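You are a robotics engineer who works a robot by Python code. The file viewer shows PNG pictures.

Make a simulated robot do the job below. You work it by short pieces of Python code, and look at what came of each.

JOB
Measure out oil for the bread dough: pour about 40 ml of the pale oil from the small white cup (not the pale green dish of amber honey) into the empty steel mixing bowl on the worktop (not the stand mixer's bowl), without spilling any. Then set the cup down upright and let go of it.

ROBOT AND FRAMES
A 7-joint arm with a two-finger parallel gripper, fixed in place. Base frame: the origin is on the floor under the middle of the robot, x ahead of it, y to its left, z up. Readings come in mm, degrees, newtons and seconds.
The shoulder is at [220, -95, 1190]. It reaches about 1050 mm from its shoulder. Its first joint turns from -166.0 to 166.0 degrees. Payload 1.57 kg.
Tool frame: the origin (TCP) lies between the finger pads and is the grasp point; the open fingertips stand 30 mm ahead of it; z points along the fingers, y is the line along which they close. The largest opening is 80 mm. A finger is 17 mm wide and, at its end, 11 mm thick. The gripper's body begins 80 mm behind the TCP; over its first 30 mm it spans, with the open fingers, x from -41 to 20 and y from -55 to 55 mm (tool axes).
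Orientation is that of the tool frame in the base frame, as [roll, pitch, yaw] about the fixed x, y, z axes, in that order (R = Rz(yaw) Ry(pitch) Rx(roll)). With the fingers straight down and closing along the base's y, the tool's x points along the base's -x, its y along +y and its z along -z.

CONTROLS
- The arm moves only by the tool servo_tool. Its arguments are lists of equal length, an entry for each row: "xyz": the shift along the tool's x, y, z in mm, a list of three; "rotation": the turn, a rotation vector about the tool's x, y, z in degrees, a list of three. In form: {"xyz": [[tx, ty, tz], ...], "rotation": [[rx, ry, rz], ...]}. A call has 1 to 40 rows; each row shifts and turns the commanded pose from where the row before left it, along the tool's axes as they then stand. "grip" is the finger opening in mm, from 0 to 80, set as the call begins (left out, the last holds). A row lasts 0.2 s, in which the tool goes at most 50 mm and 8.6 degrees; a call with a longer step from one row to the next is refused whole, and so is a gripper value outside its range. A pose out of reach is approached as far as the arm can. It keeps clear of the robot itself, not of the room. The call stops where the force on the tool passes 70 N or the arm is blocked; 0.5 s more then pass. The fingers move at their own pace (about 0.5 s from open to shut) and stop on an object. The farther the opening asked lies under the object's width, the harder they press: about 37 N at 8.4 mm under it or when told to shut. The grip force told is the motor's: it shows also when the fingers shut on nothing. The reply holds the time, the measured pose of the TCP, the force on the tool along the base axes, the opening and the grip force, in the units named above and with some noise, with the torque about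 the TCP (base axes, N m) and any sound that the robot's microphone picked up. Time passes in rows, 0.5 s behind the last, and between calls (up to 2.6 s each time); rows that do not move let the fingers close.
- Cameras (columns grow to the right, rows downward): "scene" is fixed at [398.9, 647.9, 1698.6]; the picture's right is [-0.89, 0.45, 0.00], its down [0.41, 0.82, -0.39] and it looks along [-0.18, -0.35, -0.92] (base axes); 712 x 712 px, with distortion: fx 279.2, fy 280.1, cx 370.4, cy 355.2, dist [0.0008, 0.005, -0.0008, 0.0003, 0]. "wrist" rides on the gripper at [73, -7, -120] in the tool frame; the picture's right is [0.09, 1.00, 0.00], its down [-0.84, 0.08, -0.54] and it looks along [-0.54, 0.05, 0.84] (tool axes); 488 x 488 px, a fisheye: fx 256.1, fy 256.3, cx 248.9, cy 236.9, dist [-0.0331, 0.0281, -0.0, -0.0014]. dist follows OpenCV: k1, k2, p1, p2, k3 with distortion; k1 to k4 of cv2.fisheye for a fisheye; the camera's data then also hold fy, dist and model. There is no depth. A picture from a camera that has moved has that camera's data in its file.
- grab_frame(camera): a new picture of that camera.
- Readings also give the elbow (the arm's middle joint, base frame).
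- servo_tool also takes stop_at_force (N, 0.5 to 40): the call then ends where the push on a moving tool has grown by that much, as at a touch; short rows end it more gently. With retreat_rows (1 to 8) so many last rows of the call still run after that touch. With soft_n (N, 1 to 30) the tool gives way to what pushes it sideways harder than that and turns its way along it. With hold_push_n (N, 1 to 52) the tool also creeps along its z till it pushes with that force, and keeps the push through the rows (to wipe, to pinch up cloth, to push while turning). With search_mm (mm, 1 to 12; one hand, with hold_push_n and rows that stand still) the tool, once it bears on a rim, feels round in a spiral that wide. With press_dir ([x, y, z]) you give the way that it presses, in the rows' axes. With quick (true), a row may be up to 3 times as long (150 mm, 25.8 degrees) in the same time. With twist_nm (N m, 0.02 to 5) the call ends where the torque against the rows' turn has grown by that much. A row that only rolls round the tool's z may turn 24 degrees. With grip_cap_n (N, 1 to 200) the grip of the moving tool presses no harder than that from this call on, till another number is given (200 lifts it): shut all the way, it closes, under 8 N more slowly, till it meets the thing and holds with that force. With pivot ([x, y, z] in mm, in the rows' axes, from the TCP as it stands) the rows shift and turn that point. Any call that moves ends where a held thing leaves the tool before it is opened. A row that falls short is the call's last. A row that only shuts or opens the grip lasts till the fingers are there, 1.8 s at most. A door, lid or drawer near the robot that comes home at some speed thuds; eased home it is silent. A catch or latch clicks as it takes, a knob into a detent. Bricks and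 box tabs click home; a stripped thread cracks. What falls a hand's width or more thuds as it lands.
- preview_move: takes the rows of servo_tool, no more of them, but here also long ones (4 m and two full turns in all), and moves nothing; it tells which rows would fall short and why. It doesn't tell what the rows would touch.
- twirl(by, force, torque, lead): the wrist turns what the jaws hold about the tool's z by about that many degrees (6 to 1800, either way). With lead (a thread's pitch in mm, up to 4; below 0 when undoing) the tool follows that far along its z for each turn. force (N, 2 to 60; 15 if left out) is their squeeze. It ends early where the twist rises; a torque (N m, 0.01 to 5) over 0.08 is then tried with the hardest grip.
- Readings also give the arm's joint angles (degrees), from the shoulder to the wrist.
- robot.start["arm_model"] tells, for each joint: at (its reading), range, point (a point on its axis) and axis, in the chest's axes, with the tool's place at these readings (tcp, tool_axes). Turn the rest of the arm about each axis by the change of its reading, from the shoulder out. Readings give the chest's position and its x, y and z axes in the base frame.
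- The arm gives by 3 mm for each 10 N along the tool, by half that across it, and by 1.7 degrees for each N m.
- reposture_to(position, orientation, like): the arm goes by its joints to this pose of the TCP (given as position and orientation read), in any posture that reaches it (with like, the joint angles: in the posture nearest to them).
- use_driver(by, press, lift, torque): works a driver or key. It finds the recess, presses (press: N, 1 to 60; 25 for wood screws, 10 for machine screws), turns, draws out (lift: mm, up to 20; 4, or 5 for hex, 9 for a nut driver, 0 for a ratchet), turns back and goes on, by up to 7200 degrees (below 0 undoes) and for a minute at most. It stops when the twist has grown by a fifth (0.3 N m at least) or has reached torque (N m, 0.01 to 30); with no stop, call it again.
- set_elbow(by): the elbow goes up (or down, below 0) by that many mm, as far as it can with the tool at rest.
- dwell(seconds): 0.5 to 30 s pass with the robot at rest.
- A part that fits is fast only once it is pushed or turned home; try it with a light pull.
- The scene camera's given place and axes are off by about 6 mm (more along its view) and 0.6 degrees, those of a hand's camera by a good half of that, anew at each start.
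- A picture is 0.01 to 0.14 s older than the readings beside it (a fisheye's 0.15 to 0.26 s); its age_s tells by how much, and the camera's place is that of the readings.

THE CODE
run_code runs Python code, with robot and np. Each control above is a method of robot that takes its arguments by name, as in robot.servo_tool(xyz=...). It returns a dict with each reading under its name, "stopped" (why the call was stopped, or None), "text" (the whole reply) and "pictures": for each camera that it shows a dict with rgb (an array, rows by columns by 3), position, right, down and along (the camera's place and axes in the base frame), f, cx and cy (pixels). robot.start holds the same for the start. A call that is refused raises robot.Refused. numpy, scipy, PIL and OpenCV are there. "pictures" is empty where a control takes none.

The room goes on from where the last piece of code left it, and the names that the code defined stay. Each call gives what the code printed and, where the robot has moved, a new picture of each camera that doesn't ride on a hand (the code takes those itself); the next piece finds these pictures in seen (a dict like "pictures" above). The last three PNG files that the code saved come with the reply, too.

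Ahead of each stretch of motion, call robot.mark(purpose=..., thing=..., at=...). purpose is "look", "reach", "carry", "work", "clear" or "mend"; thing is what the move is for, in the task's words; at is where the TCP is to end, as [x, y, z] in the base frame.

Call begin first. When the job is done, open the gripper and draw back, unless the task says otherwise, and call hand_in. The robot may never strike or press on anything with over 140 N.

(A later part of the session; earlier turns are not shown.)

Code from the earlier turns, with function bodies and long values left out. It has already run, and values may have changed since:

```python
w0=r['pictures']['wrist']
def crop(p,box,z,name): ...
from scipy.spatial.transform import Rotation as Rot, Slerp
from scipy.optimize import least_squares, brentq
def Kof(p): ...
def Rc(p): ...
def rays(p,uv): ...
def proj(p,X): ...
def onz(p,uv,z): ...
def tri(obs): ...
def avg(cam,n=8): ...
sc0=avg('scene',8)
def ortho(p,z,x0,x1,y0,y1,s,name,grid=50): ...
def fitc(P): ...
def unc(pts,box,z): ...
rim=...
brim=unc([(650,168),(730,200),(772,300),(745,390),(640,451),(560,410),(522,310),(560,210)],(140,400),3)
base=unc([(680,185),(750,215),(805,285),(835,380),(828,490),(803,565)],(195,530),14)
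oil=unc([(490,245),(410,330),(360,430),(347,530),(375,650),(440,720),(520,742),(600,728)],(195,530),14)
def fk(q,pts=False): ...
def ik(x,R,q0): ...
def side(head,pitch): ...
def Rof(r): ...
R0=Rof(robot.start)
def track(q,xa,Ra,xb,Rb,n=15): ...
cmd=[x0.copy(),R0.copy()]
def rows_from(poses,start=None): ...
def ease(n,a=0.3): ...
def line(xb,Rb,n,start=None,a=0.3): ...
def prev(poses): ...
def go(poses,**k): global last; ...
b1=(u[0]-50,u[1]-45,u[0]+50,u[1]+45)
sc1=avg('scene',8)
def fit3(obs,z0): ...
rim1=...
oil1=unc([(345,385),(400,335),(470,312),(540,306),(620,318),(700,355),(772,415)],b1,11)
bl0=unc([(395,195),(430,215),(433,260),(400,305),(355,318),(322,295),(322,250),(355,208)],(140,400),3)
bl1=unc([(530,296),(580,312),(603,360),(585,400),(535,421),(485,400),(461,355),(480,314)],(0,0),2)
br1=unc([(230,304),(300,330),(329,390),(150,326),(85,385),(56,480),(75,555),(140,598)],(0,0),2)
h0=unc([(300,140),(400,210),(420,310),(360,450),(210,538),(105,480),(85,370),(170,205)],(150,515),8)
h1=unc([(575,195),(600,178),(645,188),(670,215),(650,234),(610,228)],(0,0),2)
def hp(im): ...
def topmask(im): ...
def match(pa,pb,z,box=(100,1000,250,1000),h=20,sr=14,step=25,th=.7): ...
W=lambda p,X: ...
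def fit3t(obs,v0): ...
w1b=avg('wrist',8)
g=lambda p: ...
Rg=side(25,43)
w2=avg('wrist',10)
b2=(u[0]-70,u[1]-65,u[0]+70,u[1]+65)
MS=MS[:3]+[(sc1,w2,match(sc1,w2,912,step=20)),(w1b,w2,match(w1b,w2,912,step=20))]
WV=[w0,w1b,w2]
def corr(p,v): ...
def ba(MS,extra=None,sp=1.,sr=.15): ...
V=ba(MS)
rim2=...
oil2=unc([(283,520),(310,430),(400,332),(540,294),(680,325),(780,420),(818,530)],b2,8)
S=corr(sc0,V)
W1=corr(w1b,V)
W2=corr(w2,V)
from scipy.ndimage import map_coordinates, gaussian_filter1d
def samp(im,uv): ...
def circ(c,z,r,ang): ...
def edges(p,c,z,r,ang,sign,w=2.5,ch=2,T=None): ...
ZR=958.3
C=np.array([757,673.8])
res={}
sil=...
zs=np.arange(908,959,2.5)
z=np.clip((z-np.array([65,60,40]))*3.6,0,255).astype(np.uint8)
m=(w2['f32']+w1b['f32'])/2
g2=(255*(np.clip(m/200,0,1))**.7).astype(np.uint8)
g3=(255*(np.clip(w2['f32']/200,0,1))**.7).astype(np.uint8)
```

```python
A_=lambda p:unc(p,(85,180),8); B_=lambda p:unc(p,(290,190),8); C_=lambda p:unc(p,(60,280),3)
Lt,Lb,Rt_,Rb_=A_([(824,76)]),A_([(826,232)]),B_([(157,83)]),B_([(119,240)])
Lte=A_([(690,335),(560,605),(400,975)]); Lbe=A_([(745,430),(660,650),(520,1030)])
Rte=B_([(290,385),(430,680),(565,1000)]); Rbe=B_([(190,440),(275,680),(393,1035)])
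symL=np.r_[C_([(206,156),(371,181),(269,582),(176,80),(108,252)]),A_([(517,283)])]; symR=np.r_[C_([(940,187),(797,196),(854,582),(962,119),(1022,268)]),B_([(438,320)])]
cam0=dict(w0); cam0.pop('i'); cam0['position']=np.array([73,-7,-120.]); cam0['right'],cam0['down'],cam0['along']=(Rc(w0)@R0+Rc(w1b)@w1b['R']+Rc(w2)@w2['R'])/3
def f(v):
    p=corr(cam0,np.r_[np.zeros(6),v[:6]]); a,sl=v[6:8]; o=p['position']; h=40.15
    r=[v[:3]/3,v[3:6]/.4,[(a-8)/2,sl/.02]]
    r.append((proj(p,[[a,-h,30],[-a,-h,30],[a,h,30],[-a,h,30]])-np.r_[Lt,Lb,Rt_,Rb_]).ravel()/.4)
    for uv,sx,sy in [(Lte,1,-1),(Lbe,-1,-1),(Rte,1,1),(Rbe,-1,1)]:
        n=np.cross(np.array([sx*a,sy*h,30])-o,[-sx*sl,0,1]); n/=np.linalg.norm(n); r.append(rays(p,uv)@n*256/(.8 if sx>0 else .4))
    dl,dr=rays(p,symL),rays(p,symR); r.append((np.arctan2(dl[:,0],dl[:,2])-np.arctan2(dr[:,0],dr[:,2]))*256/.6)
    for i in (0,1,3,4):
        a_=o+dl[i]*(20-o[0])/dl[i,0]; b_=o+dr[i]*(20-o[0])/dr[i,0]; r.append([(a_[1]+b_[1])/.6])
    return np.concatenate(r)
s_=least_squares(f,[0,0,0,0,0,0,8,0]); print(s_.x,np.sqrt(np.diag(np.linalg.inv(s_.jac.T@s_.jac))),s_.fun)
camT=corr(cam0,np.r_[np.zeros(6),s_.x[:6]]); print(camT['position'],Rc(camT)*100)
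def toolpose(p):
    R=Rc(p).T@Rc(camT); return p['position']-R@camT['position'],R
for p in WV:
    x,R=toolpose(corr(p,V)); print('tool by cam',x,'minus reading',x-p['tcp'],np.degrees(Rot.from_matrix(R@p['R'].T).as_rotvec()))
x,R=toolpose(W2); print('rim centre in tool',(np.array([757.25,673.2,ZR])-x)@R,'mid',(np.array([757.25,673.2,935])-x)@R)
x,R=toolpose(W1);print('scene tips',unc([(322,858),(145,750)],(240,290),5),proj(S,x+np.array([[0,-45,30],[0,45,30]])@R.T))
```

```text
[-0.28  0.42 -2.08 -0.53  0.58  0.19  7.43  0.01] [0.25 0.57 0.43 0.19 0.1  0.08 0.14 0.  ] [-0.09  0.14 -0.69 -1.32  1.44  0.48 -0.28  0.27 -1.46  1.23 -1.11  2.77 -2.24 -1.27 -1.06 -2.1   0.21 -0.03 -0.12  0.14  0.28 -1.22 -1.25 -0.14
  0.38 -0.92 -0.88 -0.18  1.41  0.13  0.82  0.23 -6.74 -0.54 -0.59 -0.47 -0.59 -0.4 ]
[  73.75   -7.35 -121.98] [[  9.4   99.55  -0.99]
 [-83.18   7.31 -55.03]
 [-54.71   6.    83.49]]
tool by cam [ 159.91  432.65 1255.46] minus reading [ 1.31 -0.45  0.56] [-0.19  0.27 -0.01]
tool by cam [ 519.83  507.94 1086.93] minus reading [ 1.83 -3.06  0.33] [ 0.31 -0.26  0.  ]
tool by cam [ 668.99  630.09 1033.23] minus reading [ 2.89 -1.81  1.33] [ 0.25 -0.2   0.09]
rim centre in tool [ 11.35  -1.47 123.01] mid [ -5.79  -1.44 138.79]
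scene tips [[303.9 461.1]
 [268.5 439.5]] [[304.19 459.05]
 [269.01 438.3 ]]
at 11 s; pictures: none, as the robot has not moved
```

```python
C=np.array([757.25,673.2])
x,R=toolpose(W2)
d=(np.r_[C,938]-x)@R-np.array([8,0,15.]); print(d)
G=cmd[0]+R@d; print('grasp',G)
robot.mark(purpose='reach',thing='small white cup of oil',at=G.round().tolist())
P=line(G-48*Rg[:,2],Rg,9)
go(P+[P[-1]]*2)
def wshot(n=10):
    p=avg('wrist',n); p['tcp']=np.array(last['position']); p['R']=Rof(last); return p
w3=wshot()
crop(w3,(0,0,488,488),2,'w.png')
u=proj(w3,[755,673,945])[0].round().astype(int); print(u)
b3=(u[0]-80,u[1]-70,u[0]+80,u[1]+70); crop(w3,b3,7,'wz.png')
```

```text
[-11.58  -1.45 121.76]
grasp [741.36 668.12 941.04]
time: 13.3
position: [709.1, 654.4, 972.3]
orientation: [179.9, -47.1, 25.1]
wrist_force: [0.5, 0.2, -1.4]
mean force: [-0.09, -0.19, 0.09]
wrist_torque: [-0.01, 0.02, 0.03]
grip_width: 80.3
grip_force: 0.1
joint angles: [-64.7, 68.1, -2.7, 56.7, 128.9, -34.4, 95.3]
elbow: [399.3, 283.6, 1314.3]
joints allow a turn about the tool's z of: [100.0, -280.0]
chest position: [221.9, 1.5, 1190.4]
chest axes: [[1.0, 0.0, -0.0009], [0.0, 1.0, -0.001], [0.0009, 0.001, 1.0]]
err [-0.45  1.12 -1.47] [-0.02 -0.12  0.03]
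[251 176]
at 13 s; pictures: scene, w.png, wz.png
```

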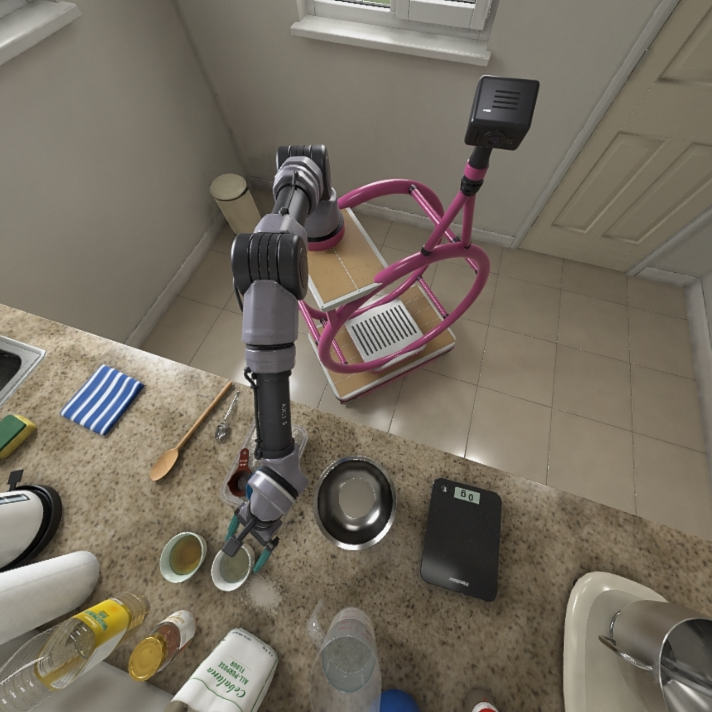

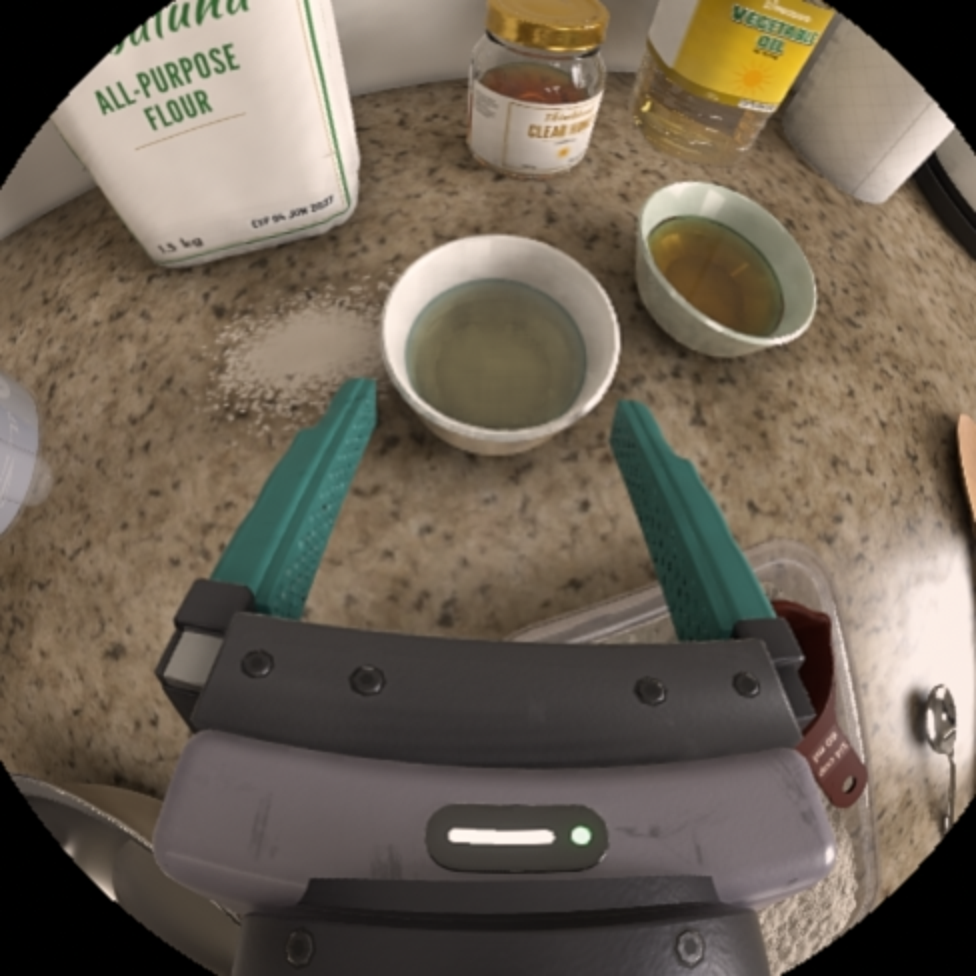

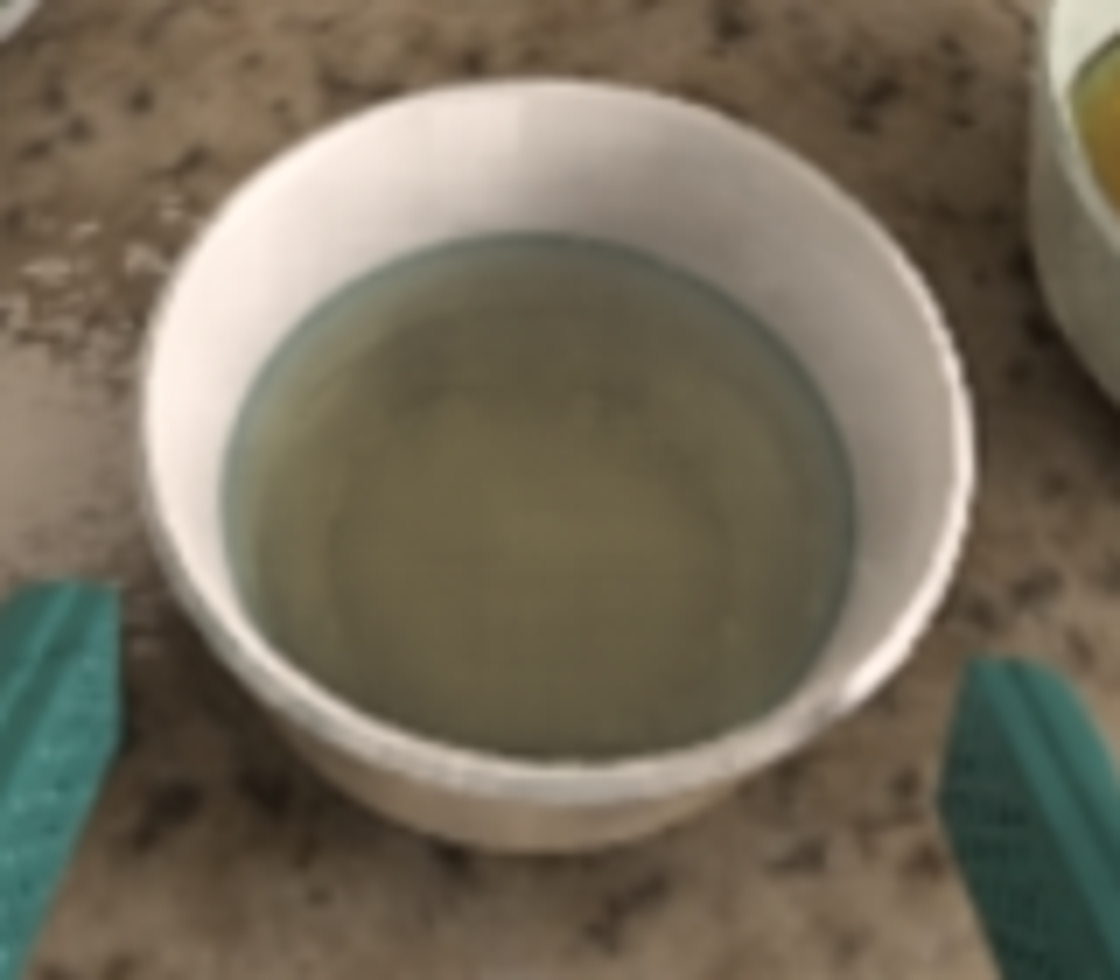

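```python
w3['i']=3; WV=[w0,w1b,w2,w3]
bx=(600,1000,480,900)
MS=MS[:5]+[(w2,w3,match(w2,w3,910,box=bx,step=15,h=14)),(w1b,w3,match(w1b,w3,910,box=bx,step=20))]
for a,b,m in MS: print(len(m), m[:,6:].mean(0) if len(m) else '', m[:,6:].std(0) if len(m) else '')
V=ba(MS,sp=.7,sr=.1)
S=corr(sc0,V);W1=corr(w1b,V);W2=corr(w2,V);W3=corr(w3,V)
rim3=unc([(143,400),(200,225),(340,120),(540,78),(750,125),(900,262),(975,460),(915,650),(760,765),(570,803),(350,755),(200,625)],b3,7)
ob=[]
for p,uv,dr in [(S,rim,1.4),(W1,rim1+[.2,.75],1.4),(W2,rim2,1.4),(W3,rim3,0)]:
    c,r_,_=fitc(onz(p,uv,ZR)); e,_=edges(p,c,ZR,r_+dr,np.r_[np.arange(-100,151,5),np.arange(180,231,5)] ,-1,w=1.5); ob.append((p,e))
print(fit3(ob,958)); v,_=fit3(ob[1:],958); print(v); ZR=v[2]
for p,e in ob: print(fitc(onz(p,e,ZR)))
c,RO,_=fitc(onz(W3,ob[3][1],ZR)); C=c
print('resid',np.linalg.norm(onz(W3,ob[3][1],ZR)[:,:2]-c,axis=1)-RO)
ei,gv=edges(W3,c,ZR,RO-3,np.arange(160,251,5),1,w=2); print(' inner near',np.linalg.norm(onz(W3,ei,ZR)[:,:2]-c,axis=1))
eo,gv=edges(W3,c,ZR-20.5,35.2,np.arange(25-115,25+116,5),1,w=2.5)
s_=least_squares(lambda v:np.linalg.norm(onz(W3,eo,v[0])[:,:2]-c,axis=1)-v[1],[938,35]); print(' oil',s_.x,ZR-s_.x[0],s_.fun, fitc(onz(W3,eo,s_.x[0])))
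x,R=toolpose(W3); print('tool',x,x-w3['tcp'],'rim centre in tool',(np.r_[C,ZR]-x)@R,'mid',(np.r_[C,ZR-20]-x)@R)
zs=np.arange(908,959,2.5)
uv=unc([(280,725),(330,780),(400,822),(470,845),(545,853),(620,843),(690,815),(750,778)],b3,7)
print(zs,'\n',np.array([np.linalg.norm(onz(W3,uv,z)[:,:2]-C,axis=1) for z in zs]).T)
```

```text
136 [2.83 3.06] [5.21 4.09]
53 [ -5.51 -10.78] [4.24 4.34]
31 [15.9  14.37] [4.79 3.56]
149 [5.68 4.46] [3.58 3.44]
149 [-0.2  -1.38] [0.92 2.26]
190 [0.05 0.35] [0.63 0.67]
60 [-0.61 -3.43] [1.11 1.83]
[ -2.04   2.82   3.91  -0.31  -0.04   0.42  -0.17   2.24  -2.61  -0.23   0.45   0.14 908.98] 
 [[ 0.13  0.01  0.53  0.05  0.1  -0.01]
 [-0.24  0.89 -0.38 -0.06 -0.03  0.03]
 [-0.22 -0.33 -0.09  0.04 -0.04  0.02]
 [ 0.32 -0.39 -0.26 -0.06  0.02 -0.02]] 
sd [1.29 1.62 1.96 0.08 0.08 0.1  0.65 0.63 2.05 0.06 0.05 0.11 1.86] res 0.17437922253043114
(array([756.54, 673.07, 958.68,  42.16]), np.float64(0.38))
[756.5  673.08 958.71  42.14]
(array([756.6 , 673.01]), np.float64(42.184326738243136), np.float64(0.25813194765511094))
(array([756.41, 673.13]), np.float64(42.530707480820084), np.float64(0.40936099506806034))
(array([756.61, 673.02]), np.float64(41.942225893530946), np.float64(0.24942530039912453))
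(array([756.49, 673.09]), np.float64(41.96028723374111), np.float64(0.210789506051965))
resid [ 0.13 -0.07  0.03 -0.21 -0.32 -0.36 -0.04 -0.07  0.09 -0.26 -0.06 -0.1   0.12  0.13  0.14  0.11 -0.03 -0.02  0.04  0.1   0.06  0.28  0.24  0.19
 -0.06 -0.05 -0.1  -0.14 -0.02 -0.06 -0.1   0.21 -0.03 -0.02 -0.01  0.18  0.27  0.14 -0.19  0.19 -0.12 -0.   -0.37 -0.4  -0.49 -0.45 -0.62  0.3
  0.39  0.35  0.4   0.08  0.24  0.13  0.02  0.04 -0.    0.09 -0.05  0.04 -0.13  0.22]
 inner near [38.47 38.6  38.46 38.56 38.5  38.49 38.39 38.23 38.36 38.56 38.36 38.56 38.36 38.26 38.33 38.36 38.07 38.03 39.72]
 oil [938.39  35.02] 20.315493917933054 [-0.24 -0.36 -0.38 -0.36 -0.57 -0.63 -0.61 -0.34 -0.36 -0.38 -0.4  -0.28 -0.34 -0.21 -0.32 -0.33 -0.29 -0.25 -0.31 -0.32 -0.06  0.15 -0.06  0.25
  0.25  0.25  0.31  0.2   0.26  0.21  0.11  0.21  0.36  0.36  0.36  0.45  0.32  0.37  0.37  0.25  0.42  0.42  0.5   0.28  0.25  0.22  0.3 ] (array([756.4, 673.5]), np.float64(34.986211757554265), np.float64(0.10586353722818384))
tool [709.8  651.59 974.62] [ 0.7  -2.81  2.32] rim centre in tool [23.15  0.39 48.58] mid [ 8.44  0.4  62.14]
[908.  910.5 913.  915.5 918.  920.5 923.  925.5 928.  930.5 933.  935.5 938.  940.5 943.  945.5 948.  950.5 953.  955.5 958. ] 
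 [[34.27 34.54 34.83 35.14 35.48 35.83 36.21 36.6  37.02 37.45 37.91 38.37 38.86 39.36 39.88 40.41 40.96 41.52 42.09 42.68 43.27]
 [33.35 33.85 34.35 34.87 35.4  35.94 36.5  37.06 37.63 38.22 38.81 39.41 40.02 40.64 41.26 41.89 42.53 43.18 43.83 44.49 45.15]
 [32.38 33.04 33.7  34.37 35.04 35.72 36.4  37.08 37.77 38.46 39.15 39.84 40.54 41.23 41.93 42.64 43.34 44.05 44.76 45.47 46.18]
 [32.03 32.75 33.48 34.21 34.93 35.66 36.39 37.11 37.84 38.57 39.3  40.02 40.75 41.48 42.21 42.94 43.66 44.39 45.12 45.85 46.58]
 [32.17 32.87 33.58 34.29 34.99 35.7  36.42 37.13 37.84 38.56 39.27 39.99 40.71 41.42 42.14 42.86 43.58 44.3  45.02 45.75 46.47]
 [32.6  33.19 33.8  34.41 35.03 35.65 36.28 36.92 37.57 38.22 38.87 39.53 40.2  40.87 41.54 42.22 42.9  43.58 44.27 44.96 45.66]
 [33.31 33.72 34.14 34.58 35.04 35.52 36.   36.51 37.03 37.56 38.1  38.65 39.22 39.8  40.39 40.99 41.6  42.22 42.84 43.48 44.12]
 [34.91 35.08 35.27 35.49 35.73 35.99 36.28 36.6  36.93 37.29 37.67 38.07 38.5  38.94 39.4  39.88 40.38 40.89 41.42 41.97 42.53]]
at 13 s; pictures: none, as the robot has not moved
```

```python
P=line(cmd[0]+R@np.array([0.3,0.15,47.0]),Rg,12,a=.2)
go(P+[P[-1]]*2,stop_at_force=6)
w4=wshot()
crop(w4,(0,0,488,488),2,'w.png')
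W4=corr(w4,V); x,R=toolpose(W4)
e,_=edges(W4,C,ZR,RO,np.r_[np.arange(-60,111,5),np.arange(170,241,5)],-1,w=4); c4,r4,sd=fitc(onz(W4,e,ZR)); print(c4,r4,sd,'in tool',(np.r_[c4,ZR]-x)@R,(np.r_[c4,ZR-20]-x)@R)
b4=(145,125,355,305); crop(w4,b4,5,'wz.png')
```

```text
time: 16.2
position: [740.2, 669.8, 942.9]
orientation: [179.9, -47.1, 25.1]
wrist_force: [-0.6, -0.2, -0.2]
mean force: [0.53, -0.1, 0.07]
wrist_torque: [0.0, 0.0, 0.0]
grip_width: 80.3
grip_force: 0.1
joint angles: [-61.2, 76.2, 1.9, 43.6, 131.6, -38.0, 88.7]
elbow: [425.1, 282.1, 1251.5]
joints allow a turn about the tool's z of: [100.0, -270.0]
chest position: [221.9, 1.5, 1190.4]
chest axes: [[1.0, 0.0, -0.0009], [0.0, 1.0, -0.001], [0.0009, 0.001, 1.0]]
err [-0.86  1.87  0.77] [-0.02 -0.12  0.03]
[757.53 672.74] 41.95826611723604 0.3738470022295316 in tool [21.04  0.64  2.3 ] [ 6.33  0.64 15.85]
at 16 s; pictures: scene, w.png, wz.png
```

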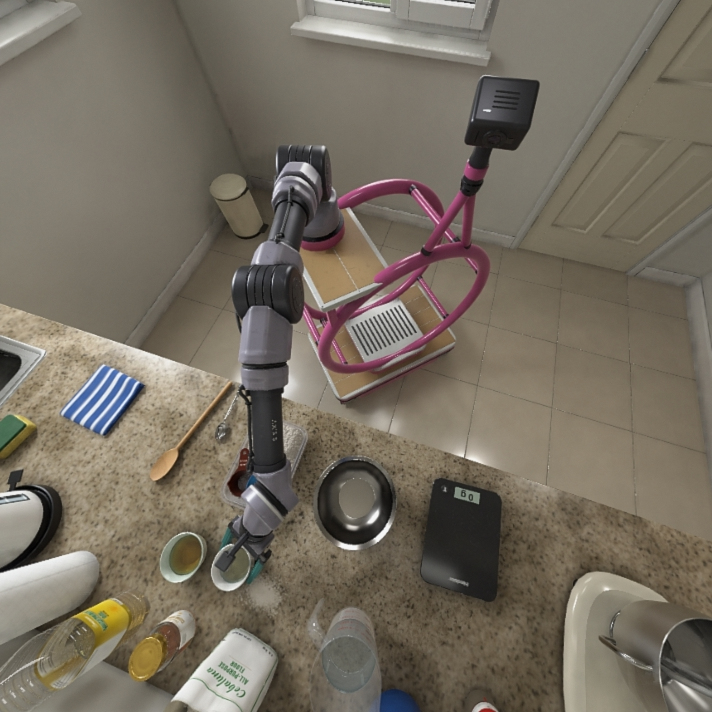

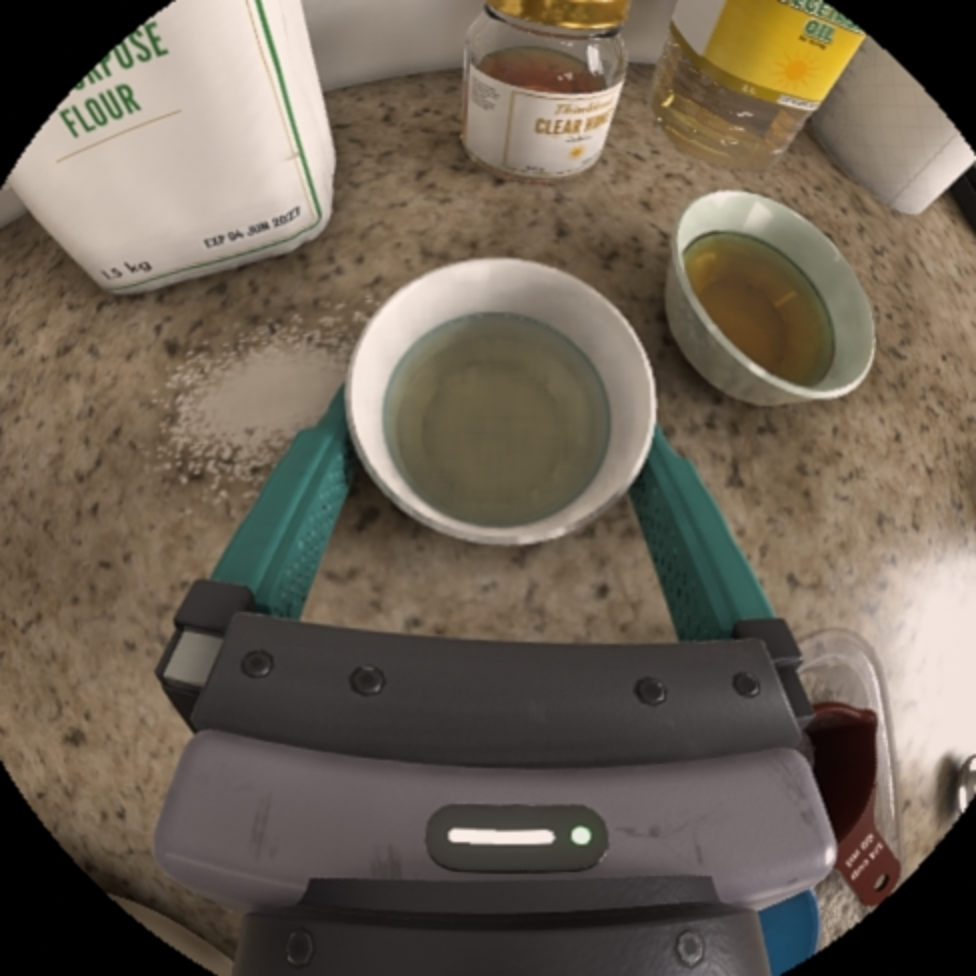

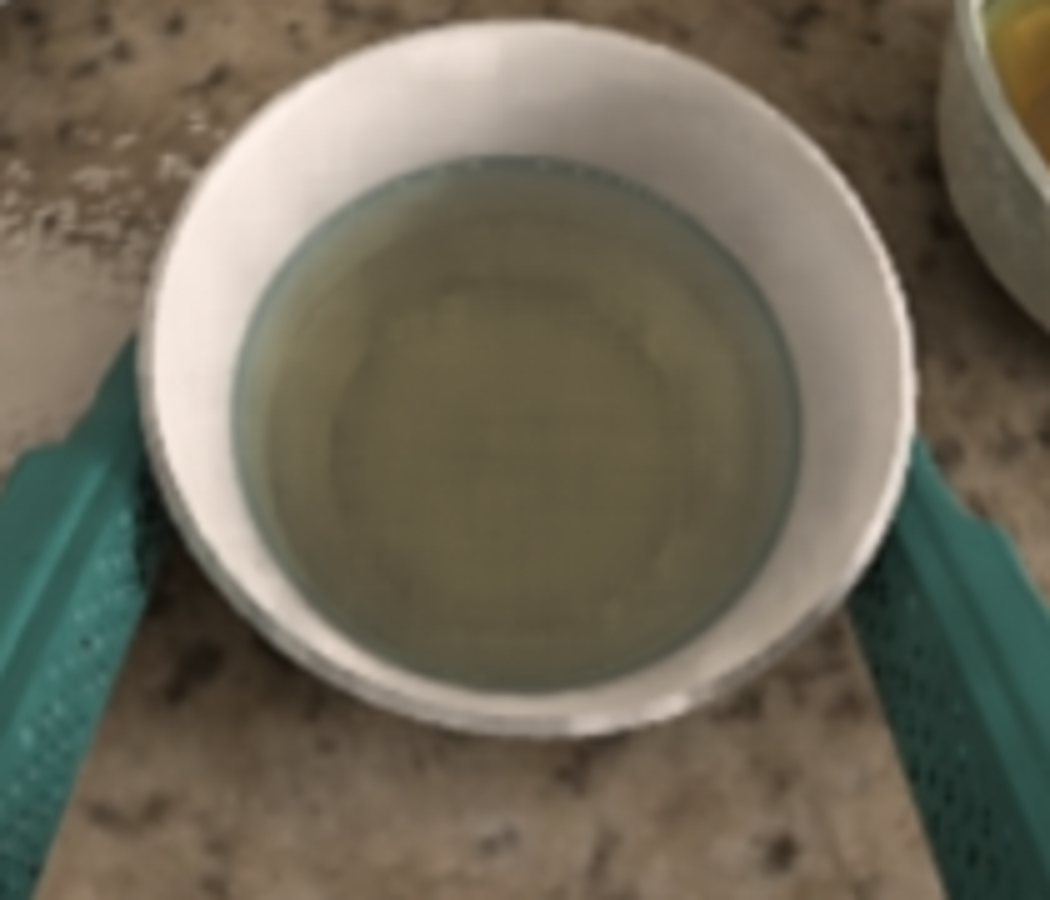

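```python
Gc=[cmd[0].copy(),cmd[1].copy()]
go([tuple(cmd)]*5,grip=0,grip_cap_n=20)
w5=wshot(); crop(w5,b4,5,'wz.png')
W5=corr(w5,V); x,R=toolpose(W5)
e,_=edges(W5,c4,ZR,RO,np.r_[np.arange(-60,111,5),np.arange(170,241,5)],-1,w=4); c5,r5,sd=fitc(onz(W5,e,ZR)); print(c5,r5,sd,'in tool',(np.r_[c5,ZR]-x)@R)
```

```text
time: 18.4
position: [741.8, 668.5, 942.6]
orientation: [180.0, -47.0, 25.1]
wrist_force: [-0.8, -0.1, 0.5]
mean force: [-0.15, 0.4, 0.06]
wrist_torque: [0.01, 0.01, 0.03]
grip_width: 77.3
grip_force: 18.0
joint angles: [-61.1, 76.1, 2.0, 43.7, 131.7, -38.0, 88.6]
elbow: [425.7, 286.9, 1253.3]
joints allow a turn about the tool's z of: [100.0, -270.0]
chest position: [221.9, 1.6, 1190.4]
chest axes: [[1.0, 0.0, -0.0009], [0.0, 1.0, -0.0011], [0.0009, 0.0011, 1.0]]
err [0.74 0.57 0.47] [-0.   0.   0.1]
[755.39 672.64] 41.2645091394736 0.3847798317231405 in tool [21.63  1.01  1.98]
at 18 s; pictures: scene, wz.png
```

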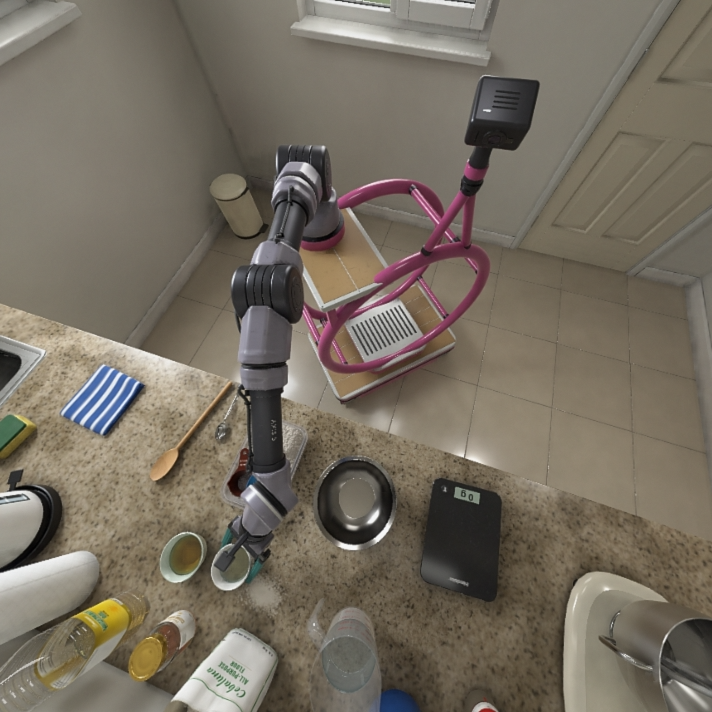

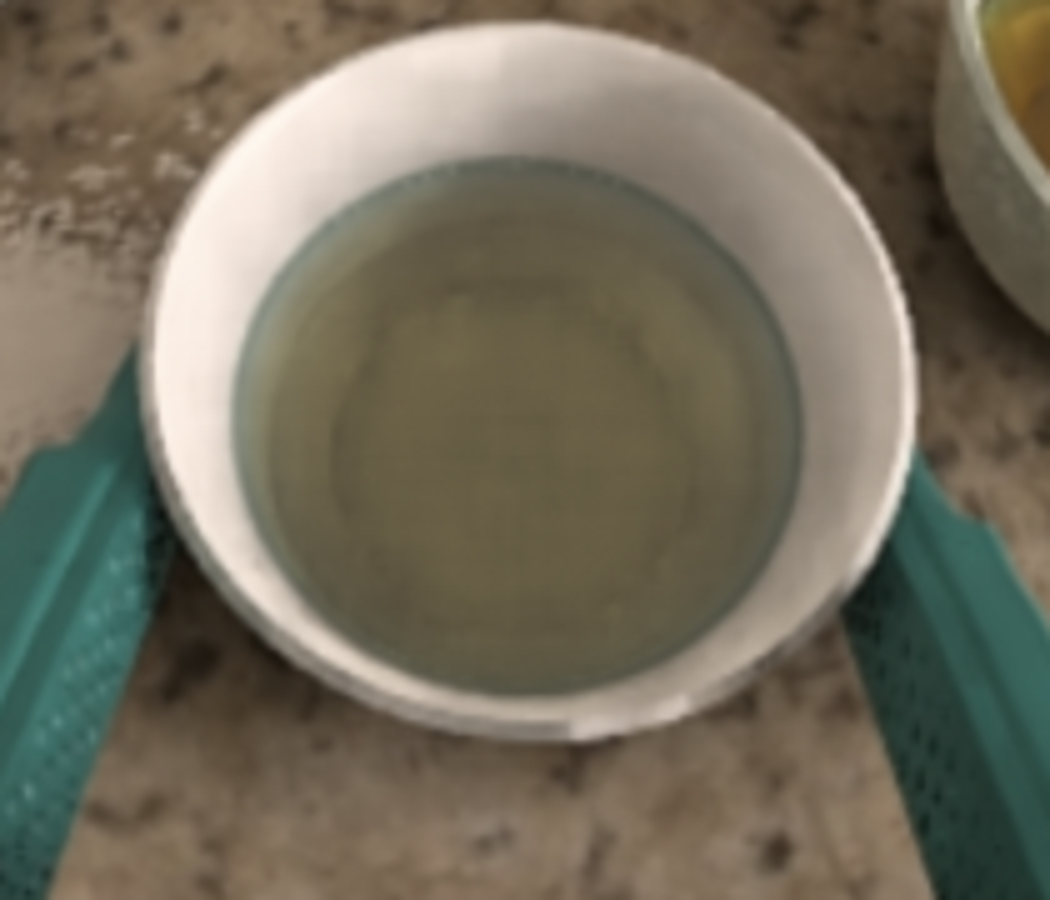

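```python
def fitcup(p,v0=None,ang=None,show=False):
    q=dict(camT); q['f32']=p['f32']; v=np.array(v0,float)
    ang=np.arange(-95,96,4) if ang is None else ang
    for w in (4,2):
        T=cupT(v); e,g=edges(q,[0,0],0,RO,ang,-1,w=w,T=T)
        e2,g2_=edges(q,[0,0],0,RO,np.arange(140,221,4),-1,w=min(w,2),T=T)
        E=np.r_[e,e2]
        def f(v):
            X=tocup(v,E,0); return np.r_[np.hypot(X[:,0],X[:,1])-RO,(v[3:]-np.array(v0)[3:])*.05]
        s=least_squares(f,v,loss='soft_l1',f_scale=.2); v=s.x
    return v,np.median(np.abs(s.fun))
Rcup0=side(0,43).T   # cup axes (x forward, z up) in the tool
def cupR(v): return Rcup0@Rot.from_rotvec(np.radians([v[3],v[4],0])).as_matrix()
def cupT(v): return lambda X: v[:3]+np.array(X,float)@cupR(v).T
def tocup(v,uv,z):
    o=(camT['position']-v[:3])@cupR(v); d=rays(camT,uv)@cupR(v); return o+d*((z-o[2])/d[:,2])[:,None]
for p in (w4,w5):
    v,e=fitcup(p,[21.3,.7,2,0,0]); print(v,e)
    q=dict(camT); q['f32']=p['f32']; eo,_=edges(q,[0,0],-20.3,35,np.arange(0,360,6),1,w=3,T=cupT(v))
    for z in (-19,-20.3,-22): print(z,fitc(tocup(v,eo,z)))
v5=v
# the cup's floor, seen through the oil
fl={'2':(W2,unc([(372,570),(420,445),(530,418),(640,445),(712,560),(700,650)],b2,8),np.array([756.61,673.02])),'3':(W3,unc([(335,560),(380,440),(450,395),(530,385),(620,400),(690,460),(722,560),(700,670),(355,660)],b3,7),C),'4':(W4,unc([(337,450),(375,340),(440,297),(510,287),(590,305),(660,365),(690,460),(660,560),(520,625),(370,550)],b4,5),c4)}
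for n in (1.0,1.33,1.47):
  for D in (40,43,46):
    o=[]
    for k,(p,uv,c) in fl.items():
        X=onz(p,uv,ZR-20.3); d=rays(p,uv); d[:,:2]/=n; d[:,2]=-np.sqrt(1-(d[:,:2]**2).sum(1)); Y=X+d*((ZR-D-X[:,2])/d[:,2])[:,None]; cc,rr,_=fitc(Y); o.append(np.r_[(cc-c)@[.906,.423],rr])
    print(n,D,o)
def prof(D=45): return np.array([0,20.3,30,D-9,D-5,D-2,D]),np.array([38.7,35.1,33.4,33.4-(D-39)*.2,30.6,28,24.5])
def vol(th,h,D=45):
    # liquid under the plane  z*cos(th)-x*sin(th) = h  (cup frame, rim centre origin)
    dd,rr=prof(D); d=np.linspace(0,D,451); r=np.interp(d,dd,rr); t=np.radians(max(th,.01))
    a=np.clip((-d*np.cos(t)-h)/np.sin(t)/r,-1,1); A=r*r*(np.arccos(a)-a*np.sqrt(1-a*a)); return A.mean()*D/1000
for D in (42,45,47):
    V0=vol(0,-20.3,D); print(D,round(V0,1),[(t,round(V0-vol(t,-38.9*np.sin(np.radians(t)),D),1)) for t in (26,28,30,35,40,42,44,46,48,50)])
BC,_=fit3([(S,brim),(W1,br1+[.2,.75])],1000); print('bowl',BC)
lipT=cupT(np.r_[v5[:3],0,0])([41,0,0]); print(lipT)
def pourpose(head,th,z,back=8):
    R=side(head,43+th); u=np.array([np.cos(np.radians(head)),np.sin(np.radians(head))])
    return np.r_[BC[:2]-back*u,z]-R@lipT,R
for head in (25,45,65,85):
    q=np.array(last['joint angles']); a=(Gc[0]+[-10,-5,100],Rg); q=track(q,*Gc,*a,5)[-1,:7]
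    for b in [pourpose(head,0,1065,-15),pourpose(head,25,1020),pourpose(head,47,995)]:
        Q=track(q,*a,*b,8); q=Q[-1,:7]; a=b; print(head,Q[-1])
```

```text
[20.9   0.45  2.12 -0.7  -0.05] 0.05369873118095114
-19 (array([-0.61,  0.56]), np.float64(34.72854834492496), np.float64(0.12408203643310518))
-20.3 (array([-0.12,  0.51]), np.float64(35.04555083981818), np.float64(0.12521465835355103))
-22 (array([0.52, 0.44]), np.float64(35.46009256390934), np.float64(0.12669577932644327))
[20.72  0.5   1.78 -0.8   0.1 ] 0.06852438258291471
-19 (array([-0.47,  0.55]), np.float64(34.738065393300445), np.float64(0.1511896477756487))
-20.3 (array([0.03, 0.5 ]), np.float64(35.05567682180325), np.float64(0.15257198036847408))
-22 (array([0.67, 0.43]), np.float64(35.47101484369155), np.float64(0.15437964606678453))
1.0 40 [array([ 2.2 , 24.64]), array([ 1.6, 24. ]), array([ 1.08, 24.26])]
1.0 43 [array([ 3.87, 24.94]), array([ 3.04, 24.37]), array([ 2.13, 24.7 ])]
1.0 46 [array([ 5.54, 25.23]), array([ 4.48, 24.75]), array([ 3.18, 25.15])]
1.33 40 [array([-1.14, 24.04]), array([-1.21, 23.25]), array([-0.83, 23.41])]
1.33 43 [array([ 0.01, 24.25]), array([-0.19, 23.51]), array([-0.08, 23.73])]
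1.33 46 [array([ 1.17, 24.45]), array([ 0.82, 23.76]), array([ 0.68, 24.05])]
1.47 40 [array([-1.98, 23.9 ]), array([-1.93, 23.06]), array([-1.34, 23.19])]
1.47 43 [array([-0.96, 24.07]), array([-1.02, 23.29]), array([-0.67, 23.47])]
1.47 46 [array([ 0.07, 24.25]), array([-0.12, 23.52]), array([ 0.01, 23.76])]
42 71.1 [(26, np.float64(-8.1)), (28, np.float64(-2.0)), (30, np.float64(4.0)), (35, np.float64(18.5)), (40, np.float64(30.9)), (42, np.float64(35.2)), (44, np.float64(39.1)), (46, np.float64(42.7)), (48, np.float64(46.0)), (50, np.float64(49.0))]
45 80.8 [(26, np.float64(-8.1)), (28, np.float64(-2.0)), (30, np.float64(4.2)), (35, np.float64(19.6)), (40, np.float64(33.5)), (42, np.float64(38.4)), (44, np.float64(42.9)), (46, np.float64(47.1)), (48, np.float64(50.9)), (50, np.float64(54.4))]
47 87.0 [(26, np.float64(-8.2)), (28, np.float64(-2.0)), (30, np.float64(4.2)), (35, np.float64(19.9)), (40, np.float64(34.7)), (42, np.float64(40.0)), (44, np.float64(45.0)), (46, np.float64(49.5)), (48, np.float64(53.7)), (50, np.float64(57.6))]
bowl [459.2  679.19 988.15  93.66]
[48.68  0.5  31.77]
25 [-88.86  52.63  -5.45  77.78 131.71 -48.69 119.     0.  ]
25 [-74.    54.39  14.4   69.4  156.37 -59.77  96.21   0.  ]
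25 [-59.68  67.7   43.9   50.59 164.   -88.16  94.38   0.  ]
45 [-88.55  47.13 -10.47  90.44 107.3  -23.42 115.79   0.  ]
45 [-65.98  50.71  21.42  79.25 147.36 -48.02  76.83   0.  ]
45 [-57.4   65.41  42.78  55.62 164.   -84.97  73.22   0.  ]
65 [-68.37  44.3   10.15  96.56  62.96 -17.12 128.6    0.  ]
65 [-52.39  52.29  36.7   83.93 137.25 -44.79  58.6    0.  ]
65 [-55.42  64.35  42.41  58.01 163.87 -83.5   51.86   0.  ]
85 [-80.31  45.36 -16.56  95.86 105.28  24.94  58.12   0.  ]
85 [-93.38  53.23 -38.78  83.4   45.72  48.07 113.34   0.  ]
85 [-90.8   65.22 -44.98  57.77  18.13  84.69 122.16   0.  ]
at 18 s; pictures: none, as the robot has not moved
```

```python
def pourpose(th,z,back=8,head=25,dg=25):
    a=np.radians(head+dg); u=np.array([np.cos(a),np.sin(a)])
    R=Rot.from_rotvec(np.radians(th)*np.array([-u[1],u[0],0])).as_matrix()@side(head,43)
    lip=cupT(np.r_[v5[:3],0,0])([41*np.cos(np.radians(dg)),41*np.sin(np.radians(dg)),0])
    return np.r_[BC[:2]-back*u,z]-R@lip,R
for dg in (0,15,30):
    q=np.array(last['joint angles']); a=(Gc[0]+[-10,-5,100],Rg); q=track(q,*Gc,*a,5)[-1,:7]
    for b in [pourpose(0,1065,-15,dg=dg),pourpose(25,1020,dg=dg),pourpose(47,995,dg=dg)]:
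        Q=track(q,*a,*b,8); q=Q[-1,:7]; a=b; print(dg,Q[-1],b[0])
robot.mark(purpose='carry',thing='small white cup of oil, to the steel mixing bowl',at=pourpose(0,1065,-10)[0].round().tolist())
def bez(pts,n,a=.35):
    pts=np.array(pts,float); t=np.linspace(0,1,400)[:,None]; from math import comb; k=len(pts)-1
    B=sum(comb(k,i)*t**i*(1-t)**(k-i)*pts[i] for i in range(k+1)); L=np.r_[0,np.cumsum(np.linalg.norm(np.diff(B,axis=0),axis=1))]
    return np.array([np.interp(ease(n,a)*L[-1],L,B[:,j]) for j in range(3)]).T
P=[(x,Rg) for x in bez([Gc[0],Gc[0]+[0,0,70],Gc[0]+[-30,0,95]],10,.45)]
go(P+[P[-1]]*2)
w6=wshot(); crop(w6,(0,0,488,488),2,'w.png'); v6,e=fitcup(w6,v5); print(v6,e)
```

```text
0 [-88.86  52.63  -5.45  77.78 131.71 -48.69 119.     0.  ] [ 421.43  662.13 1051.06]
0 [-74.    54.39  14.4   69.4  156.37 -59.77  96.21   0.  ] [ 400.04  652.16 1031.22]
0 [-59.68  67.7   43.9   50.59 164.   -88.16  94.38   0.  ] [ 407.61  655.69 1026.77]
15 [-88.83  52.02  -5.9   79.14 130.96 -47.77 119.41   0.  ] [ 425.08  656.41 1051.06]
15 [-75.44  55.19  12.77  67.81 157.7  -66.03  95.1    0.  ] [ 406.95  641.19 1030.94]
15 [ -64.14   72.04   45.33   40.91  164.   -105.96   97.1     0.  ] [ 413.24  646.47 1026.29]
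30 [-88.64  51.56  -6.26  80.17 130.28 -46.91 119.59   0.  ] [ 430.08  651.82 1051.06]
30 [-77.4   55.93  10.21  67.06 157.07 -70.35  94.91   0.  ] [ 416.42  632.31 1030.24]
30 [ -69.14   74.51   41.33   34.6   164.   -116.92   97.27    0.  ] [ 420.92  638.73 1025.07]
time: 20.9
position: [711.7, 667.5, 1039.1]
orientation: [179.9, -46.7, 25.1]
wrist_force: [0.0, 0.0, -0.5]
mean force: [0.02, 0.03, -1.8]
wrist_torque: [0.0, 0.05, -0.03]
grip_width: 77.3
grip_force: 18.2
joint angles: [-62.7, 65.2, 2.5, 52.3, 134.8, -41.6, 88.0]
elbow: [408.0, 274.6, 1337.1]
joints allow a turn about the tool's z of: [100.0, -270.0]
chest position: [221.9, 1.6, 1190.4]
chest axes: [[1.0, 0.0, -0.0009], [0.0, 1.0, -0.0011], [0.0009, 0.0011, 1.0]]
err [ 0.64 -0.43  1.97] [-0.19  0.24  0.03]
[20.65  0.67  1.78 -0.26 -0.24] 0.14651719488873027
at 22 s; pictures: scene, w.png
```

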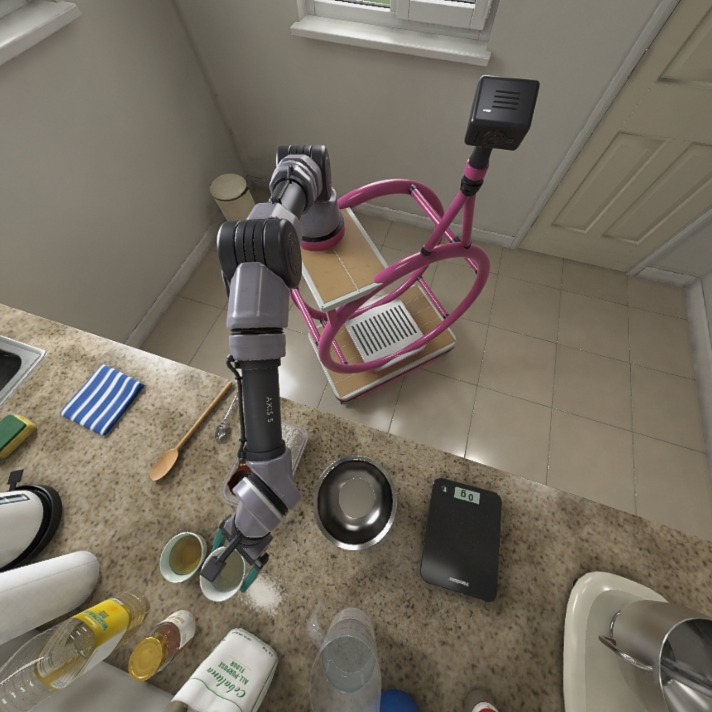

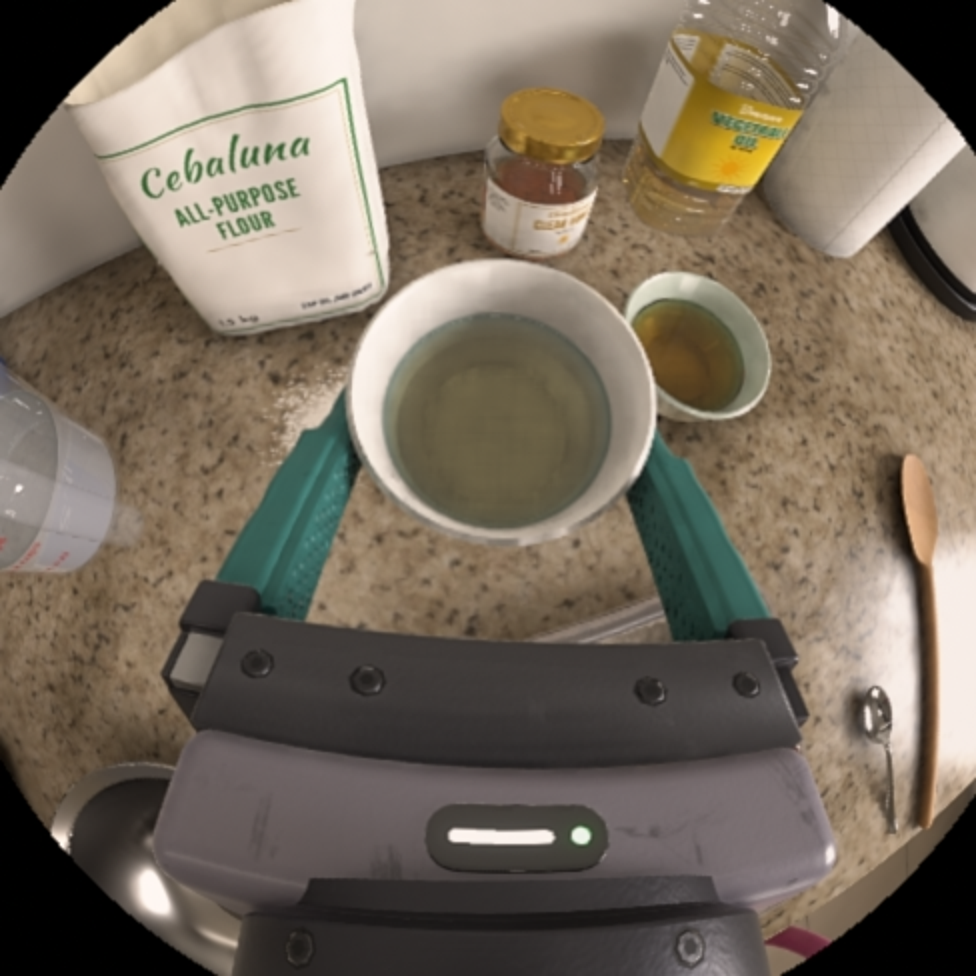

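```python
HD=30
def pp(th,z=None,back=8): return pourpose(th,np.interp(th,[0,25,45,60],[1060,1025,1002,995]) if z is None else z,back,HD,0)
a=pp(0); P=line(*a,17,a=.4)
prev(P+[pp(t) for t in np.arange(3,56,3)])
print(a[0])
```

```text
max step 30.3 3.0
every row is in reach
[ 403.14  647.4  1046.06]
at 22 s; pictures: scene
```

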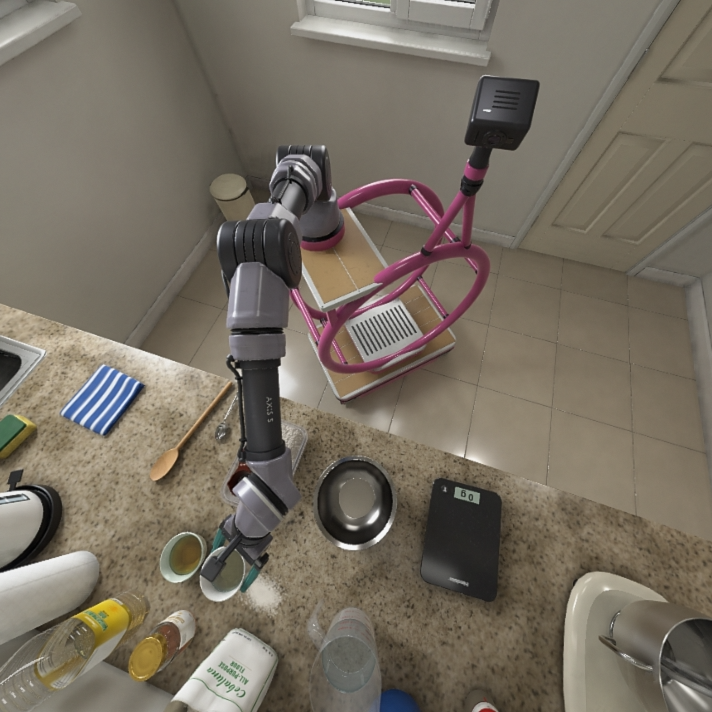

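```python
def pp(th,z=None,back=6): return pourpose(th,np.interp(th,[0,25,45,60],[1060,1028,1007,1002]) if z is None else z,back,HD,0)
a=pp(0); P=line(*a,17,a=.4)
ths=np.r_[np.zeros(14),22*ease(12,.35)]
P=[(P[min(i,16)][0]+pp(t)[0]-a[0],pp(t)[1]@a[1].T@P[min(i,16)][1]) for i,t in enumerate(ths)]
robot.mark(purpose='carry',thing='small white cup of oil, to the steel mixing bowl',at=P[-1][0].round().tolist())
go(P+[P[-1]]*3); TH=22
w7=wshot(); crop(w7,(0,0,488,488),2,'w.png'); crop(w7,b4,5,'wz.png'); v7,e=fitcup(w7,v5); print(v7,e)
```

```text
time: 27.4
position: [404.1, 647.9, 1041.3]
orientation: [-180.0, -24.9, 30.1]
wrist_force: [0.2, -0.3, -1.6]
mean force: [-0.16, -0.11, -1.9]
wrist_torque: [0.01, 0.05, 0.02]
grip_width: 77.3
grip_force: 17.5
joint angles: [-71.1, 52.0, 18.9, 74.4, 147.0, -56.7, 96.8]
elbow: [326.1, 255.7, 1428.3]
joints allow a turn about the tool's z of: [80.0, -300.0]
chest position: [221.7, 1.5, 1190.5]
chest axes: [[1.0, 0.0, -0.0008], [0.0, 1.0, -0.0011], [0.0008, 0.0011, 1.0]]
err [0.19 0.05 1.24] [-0.05  0.09  0.1 ]
[20.26  0.26  2.3  -2.68  0.04] 0.18850969052807187
at 28 s; pictures: scene, w.png, wz.png
```

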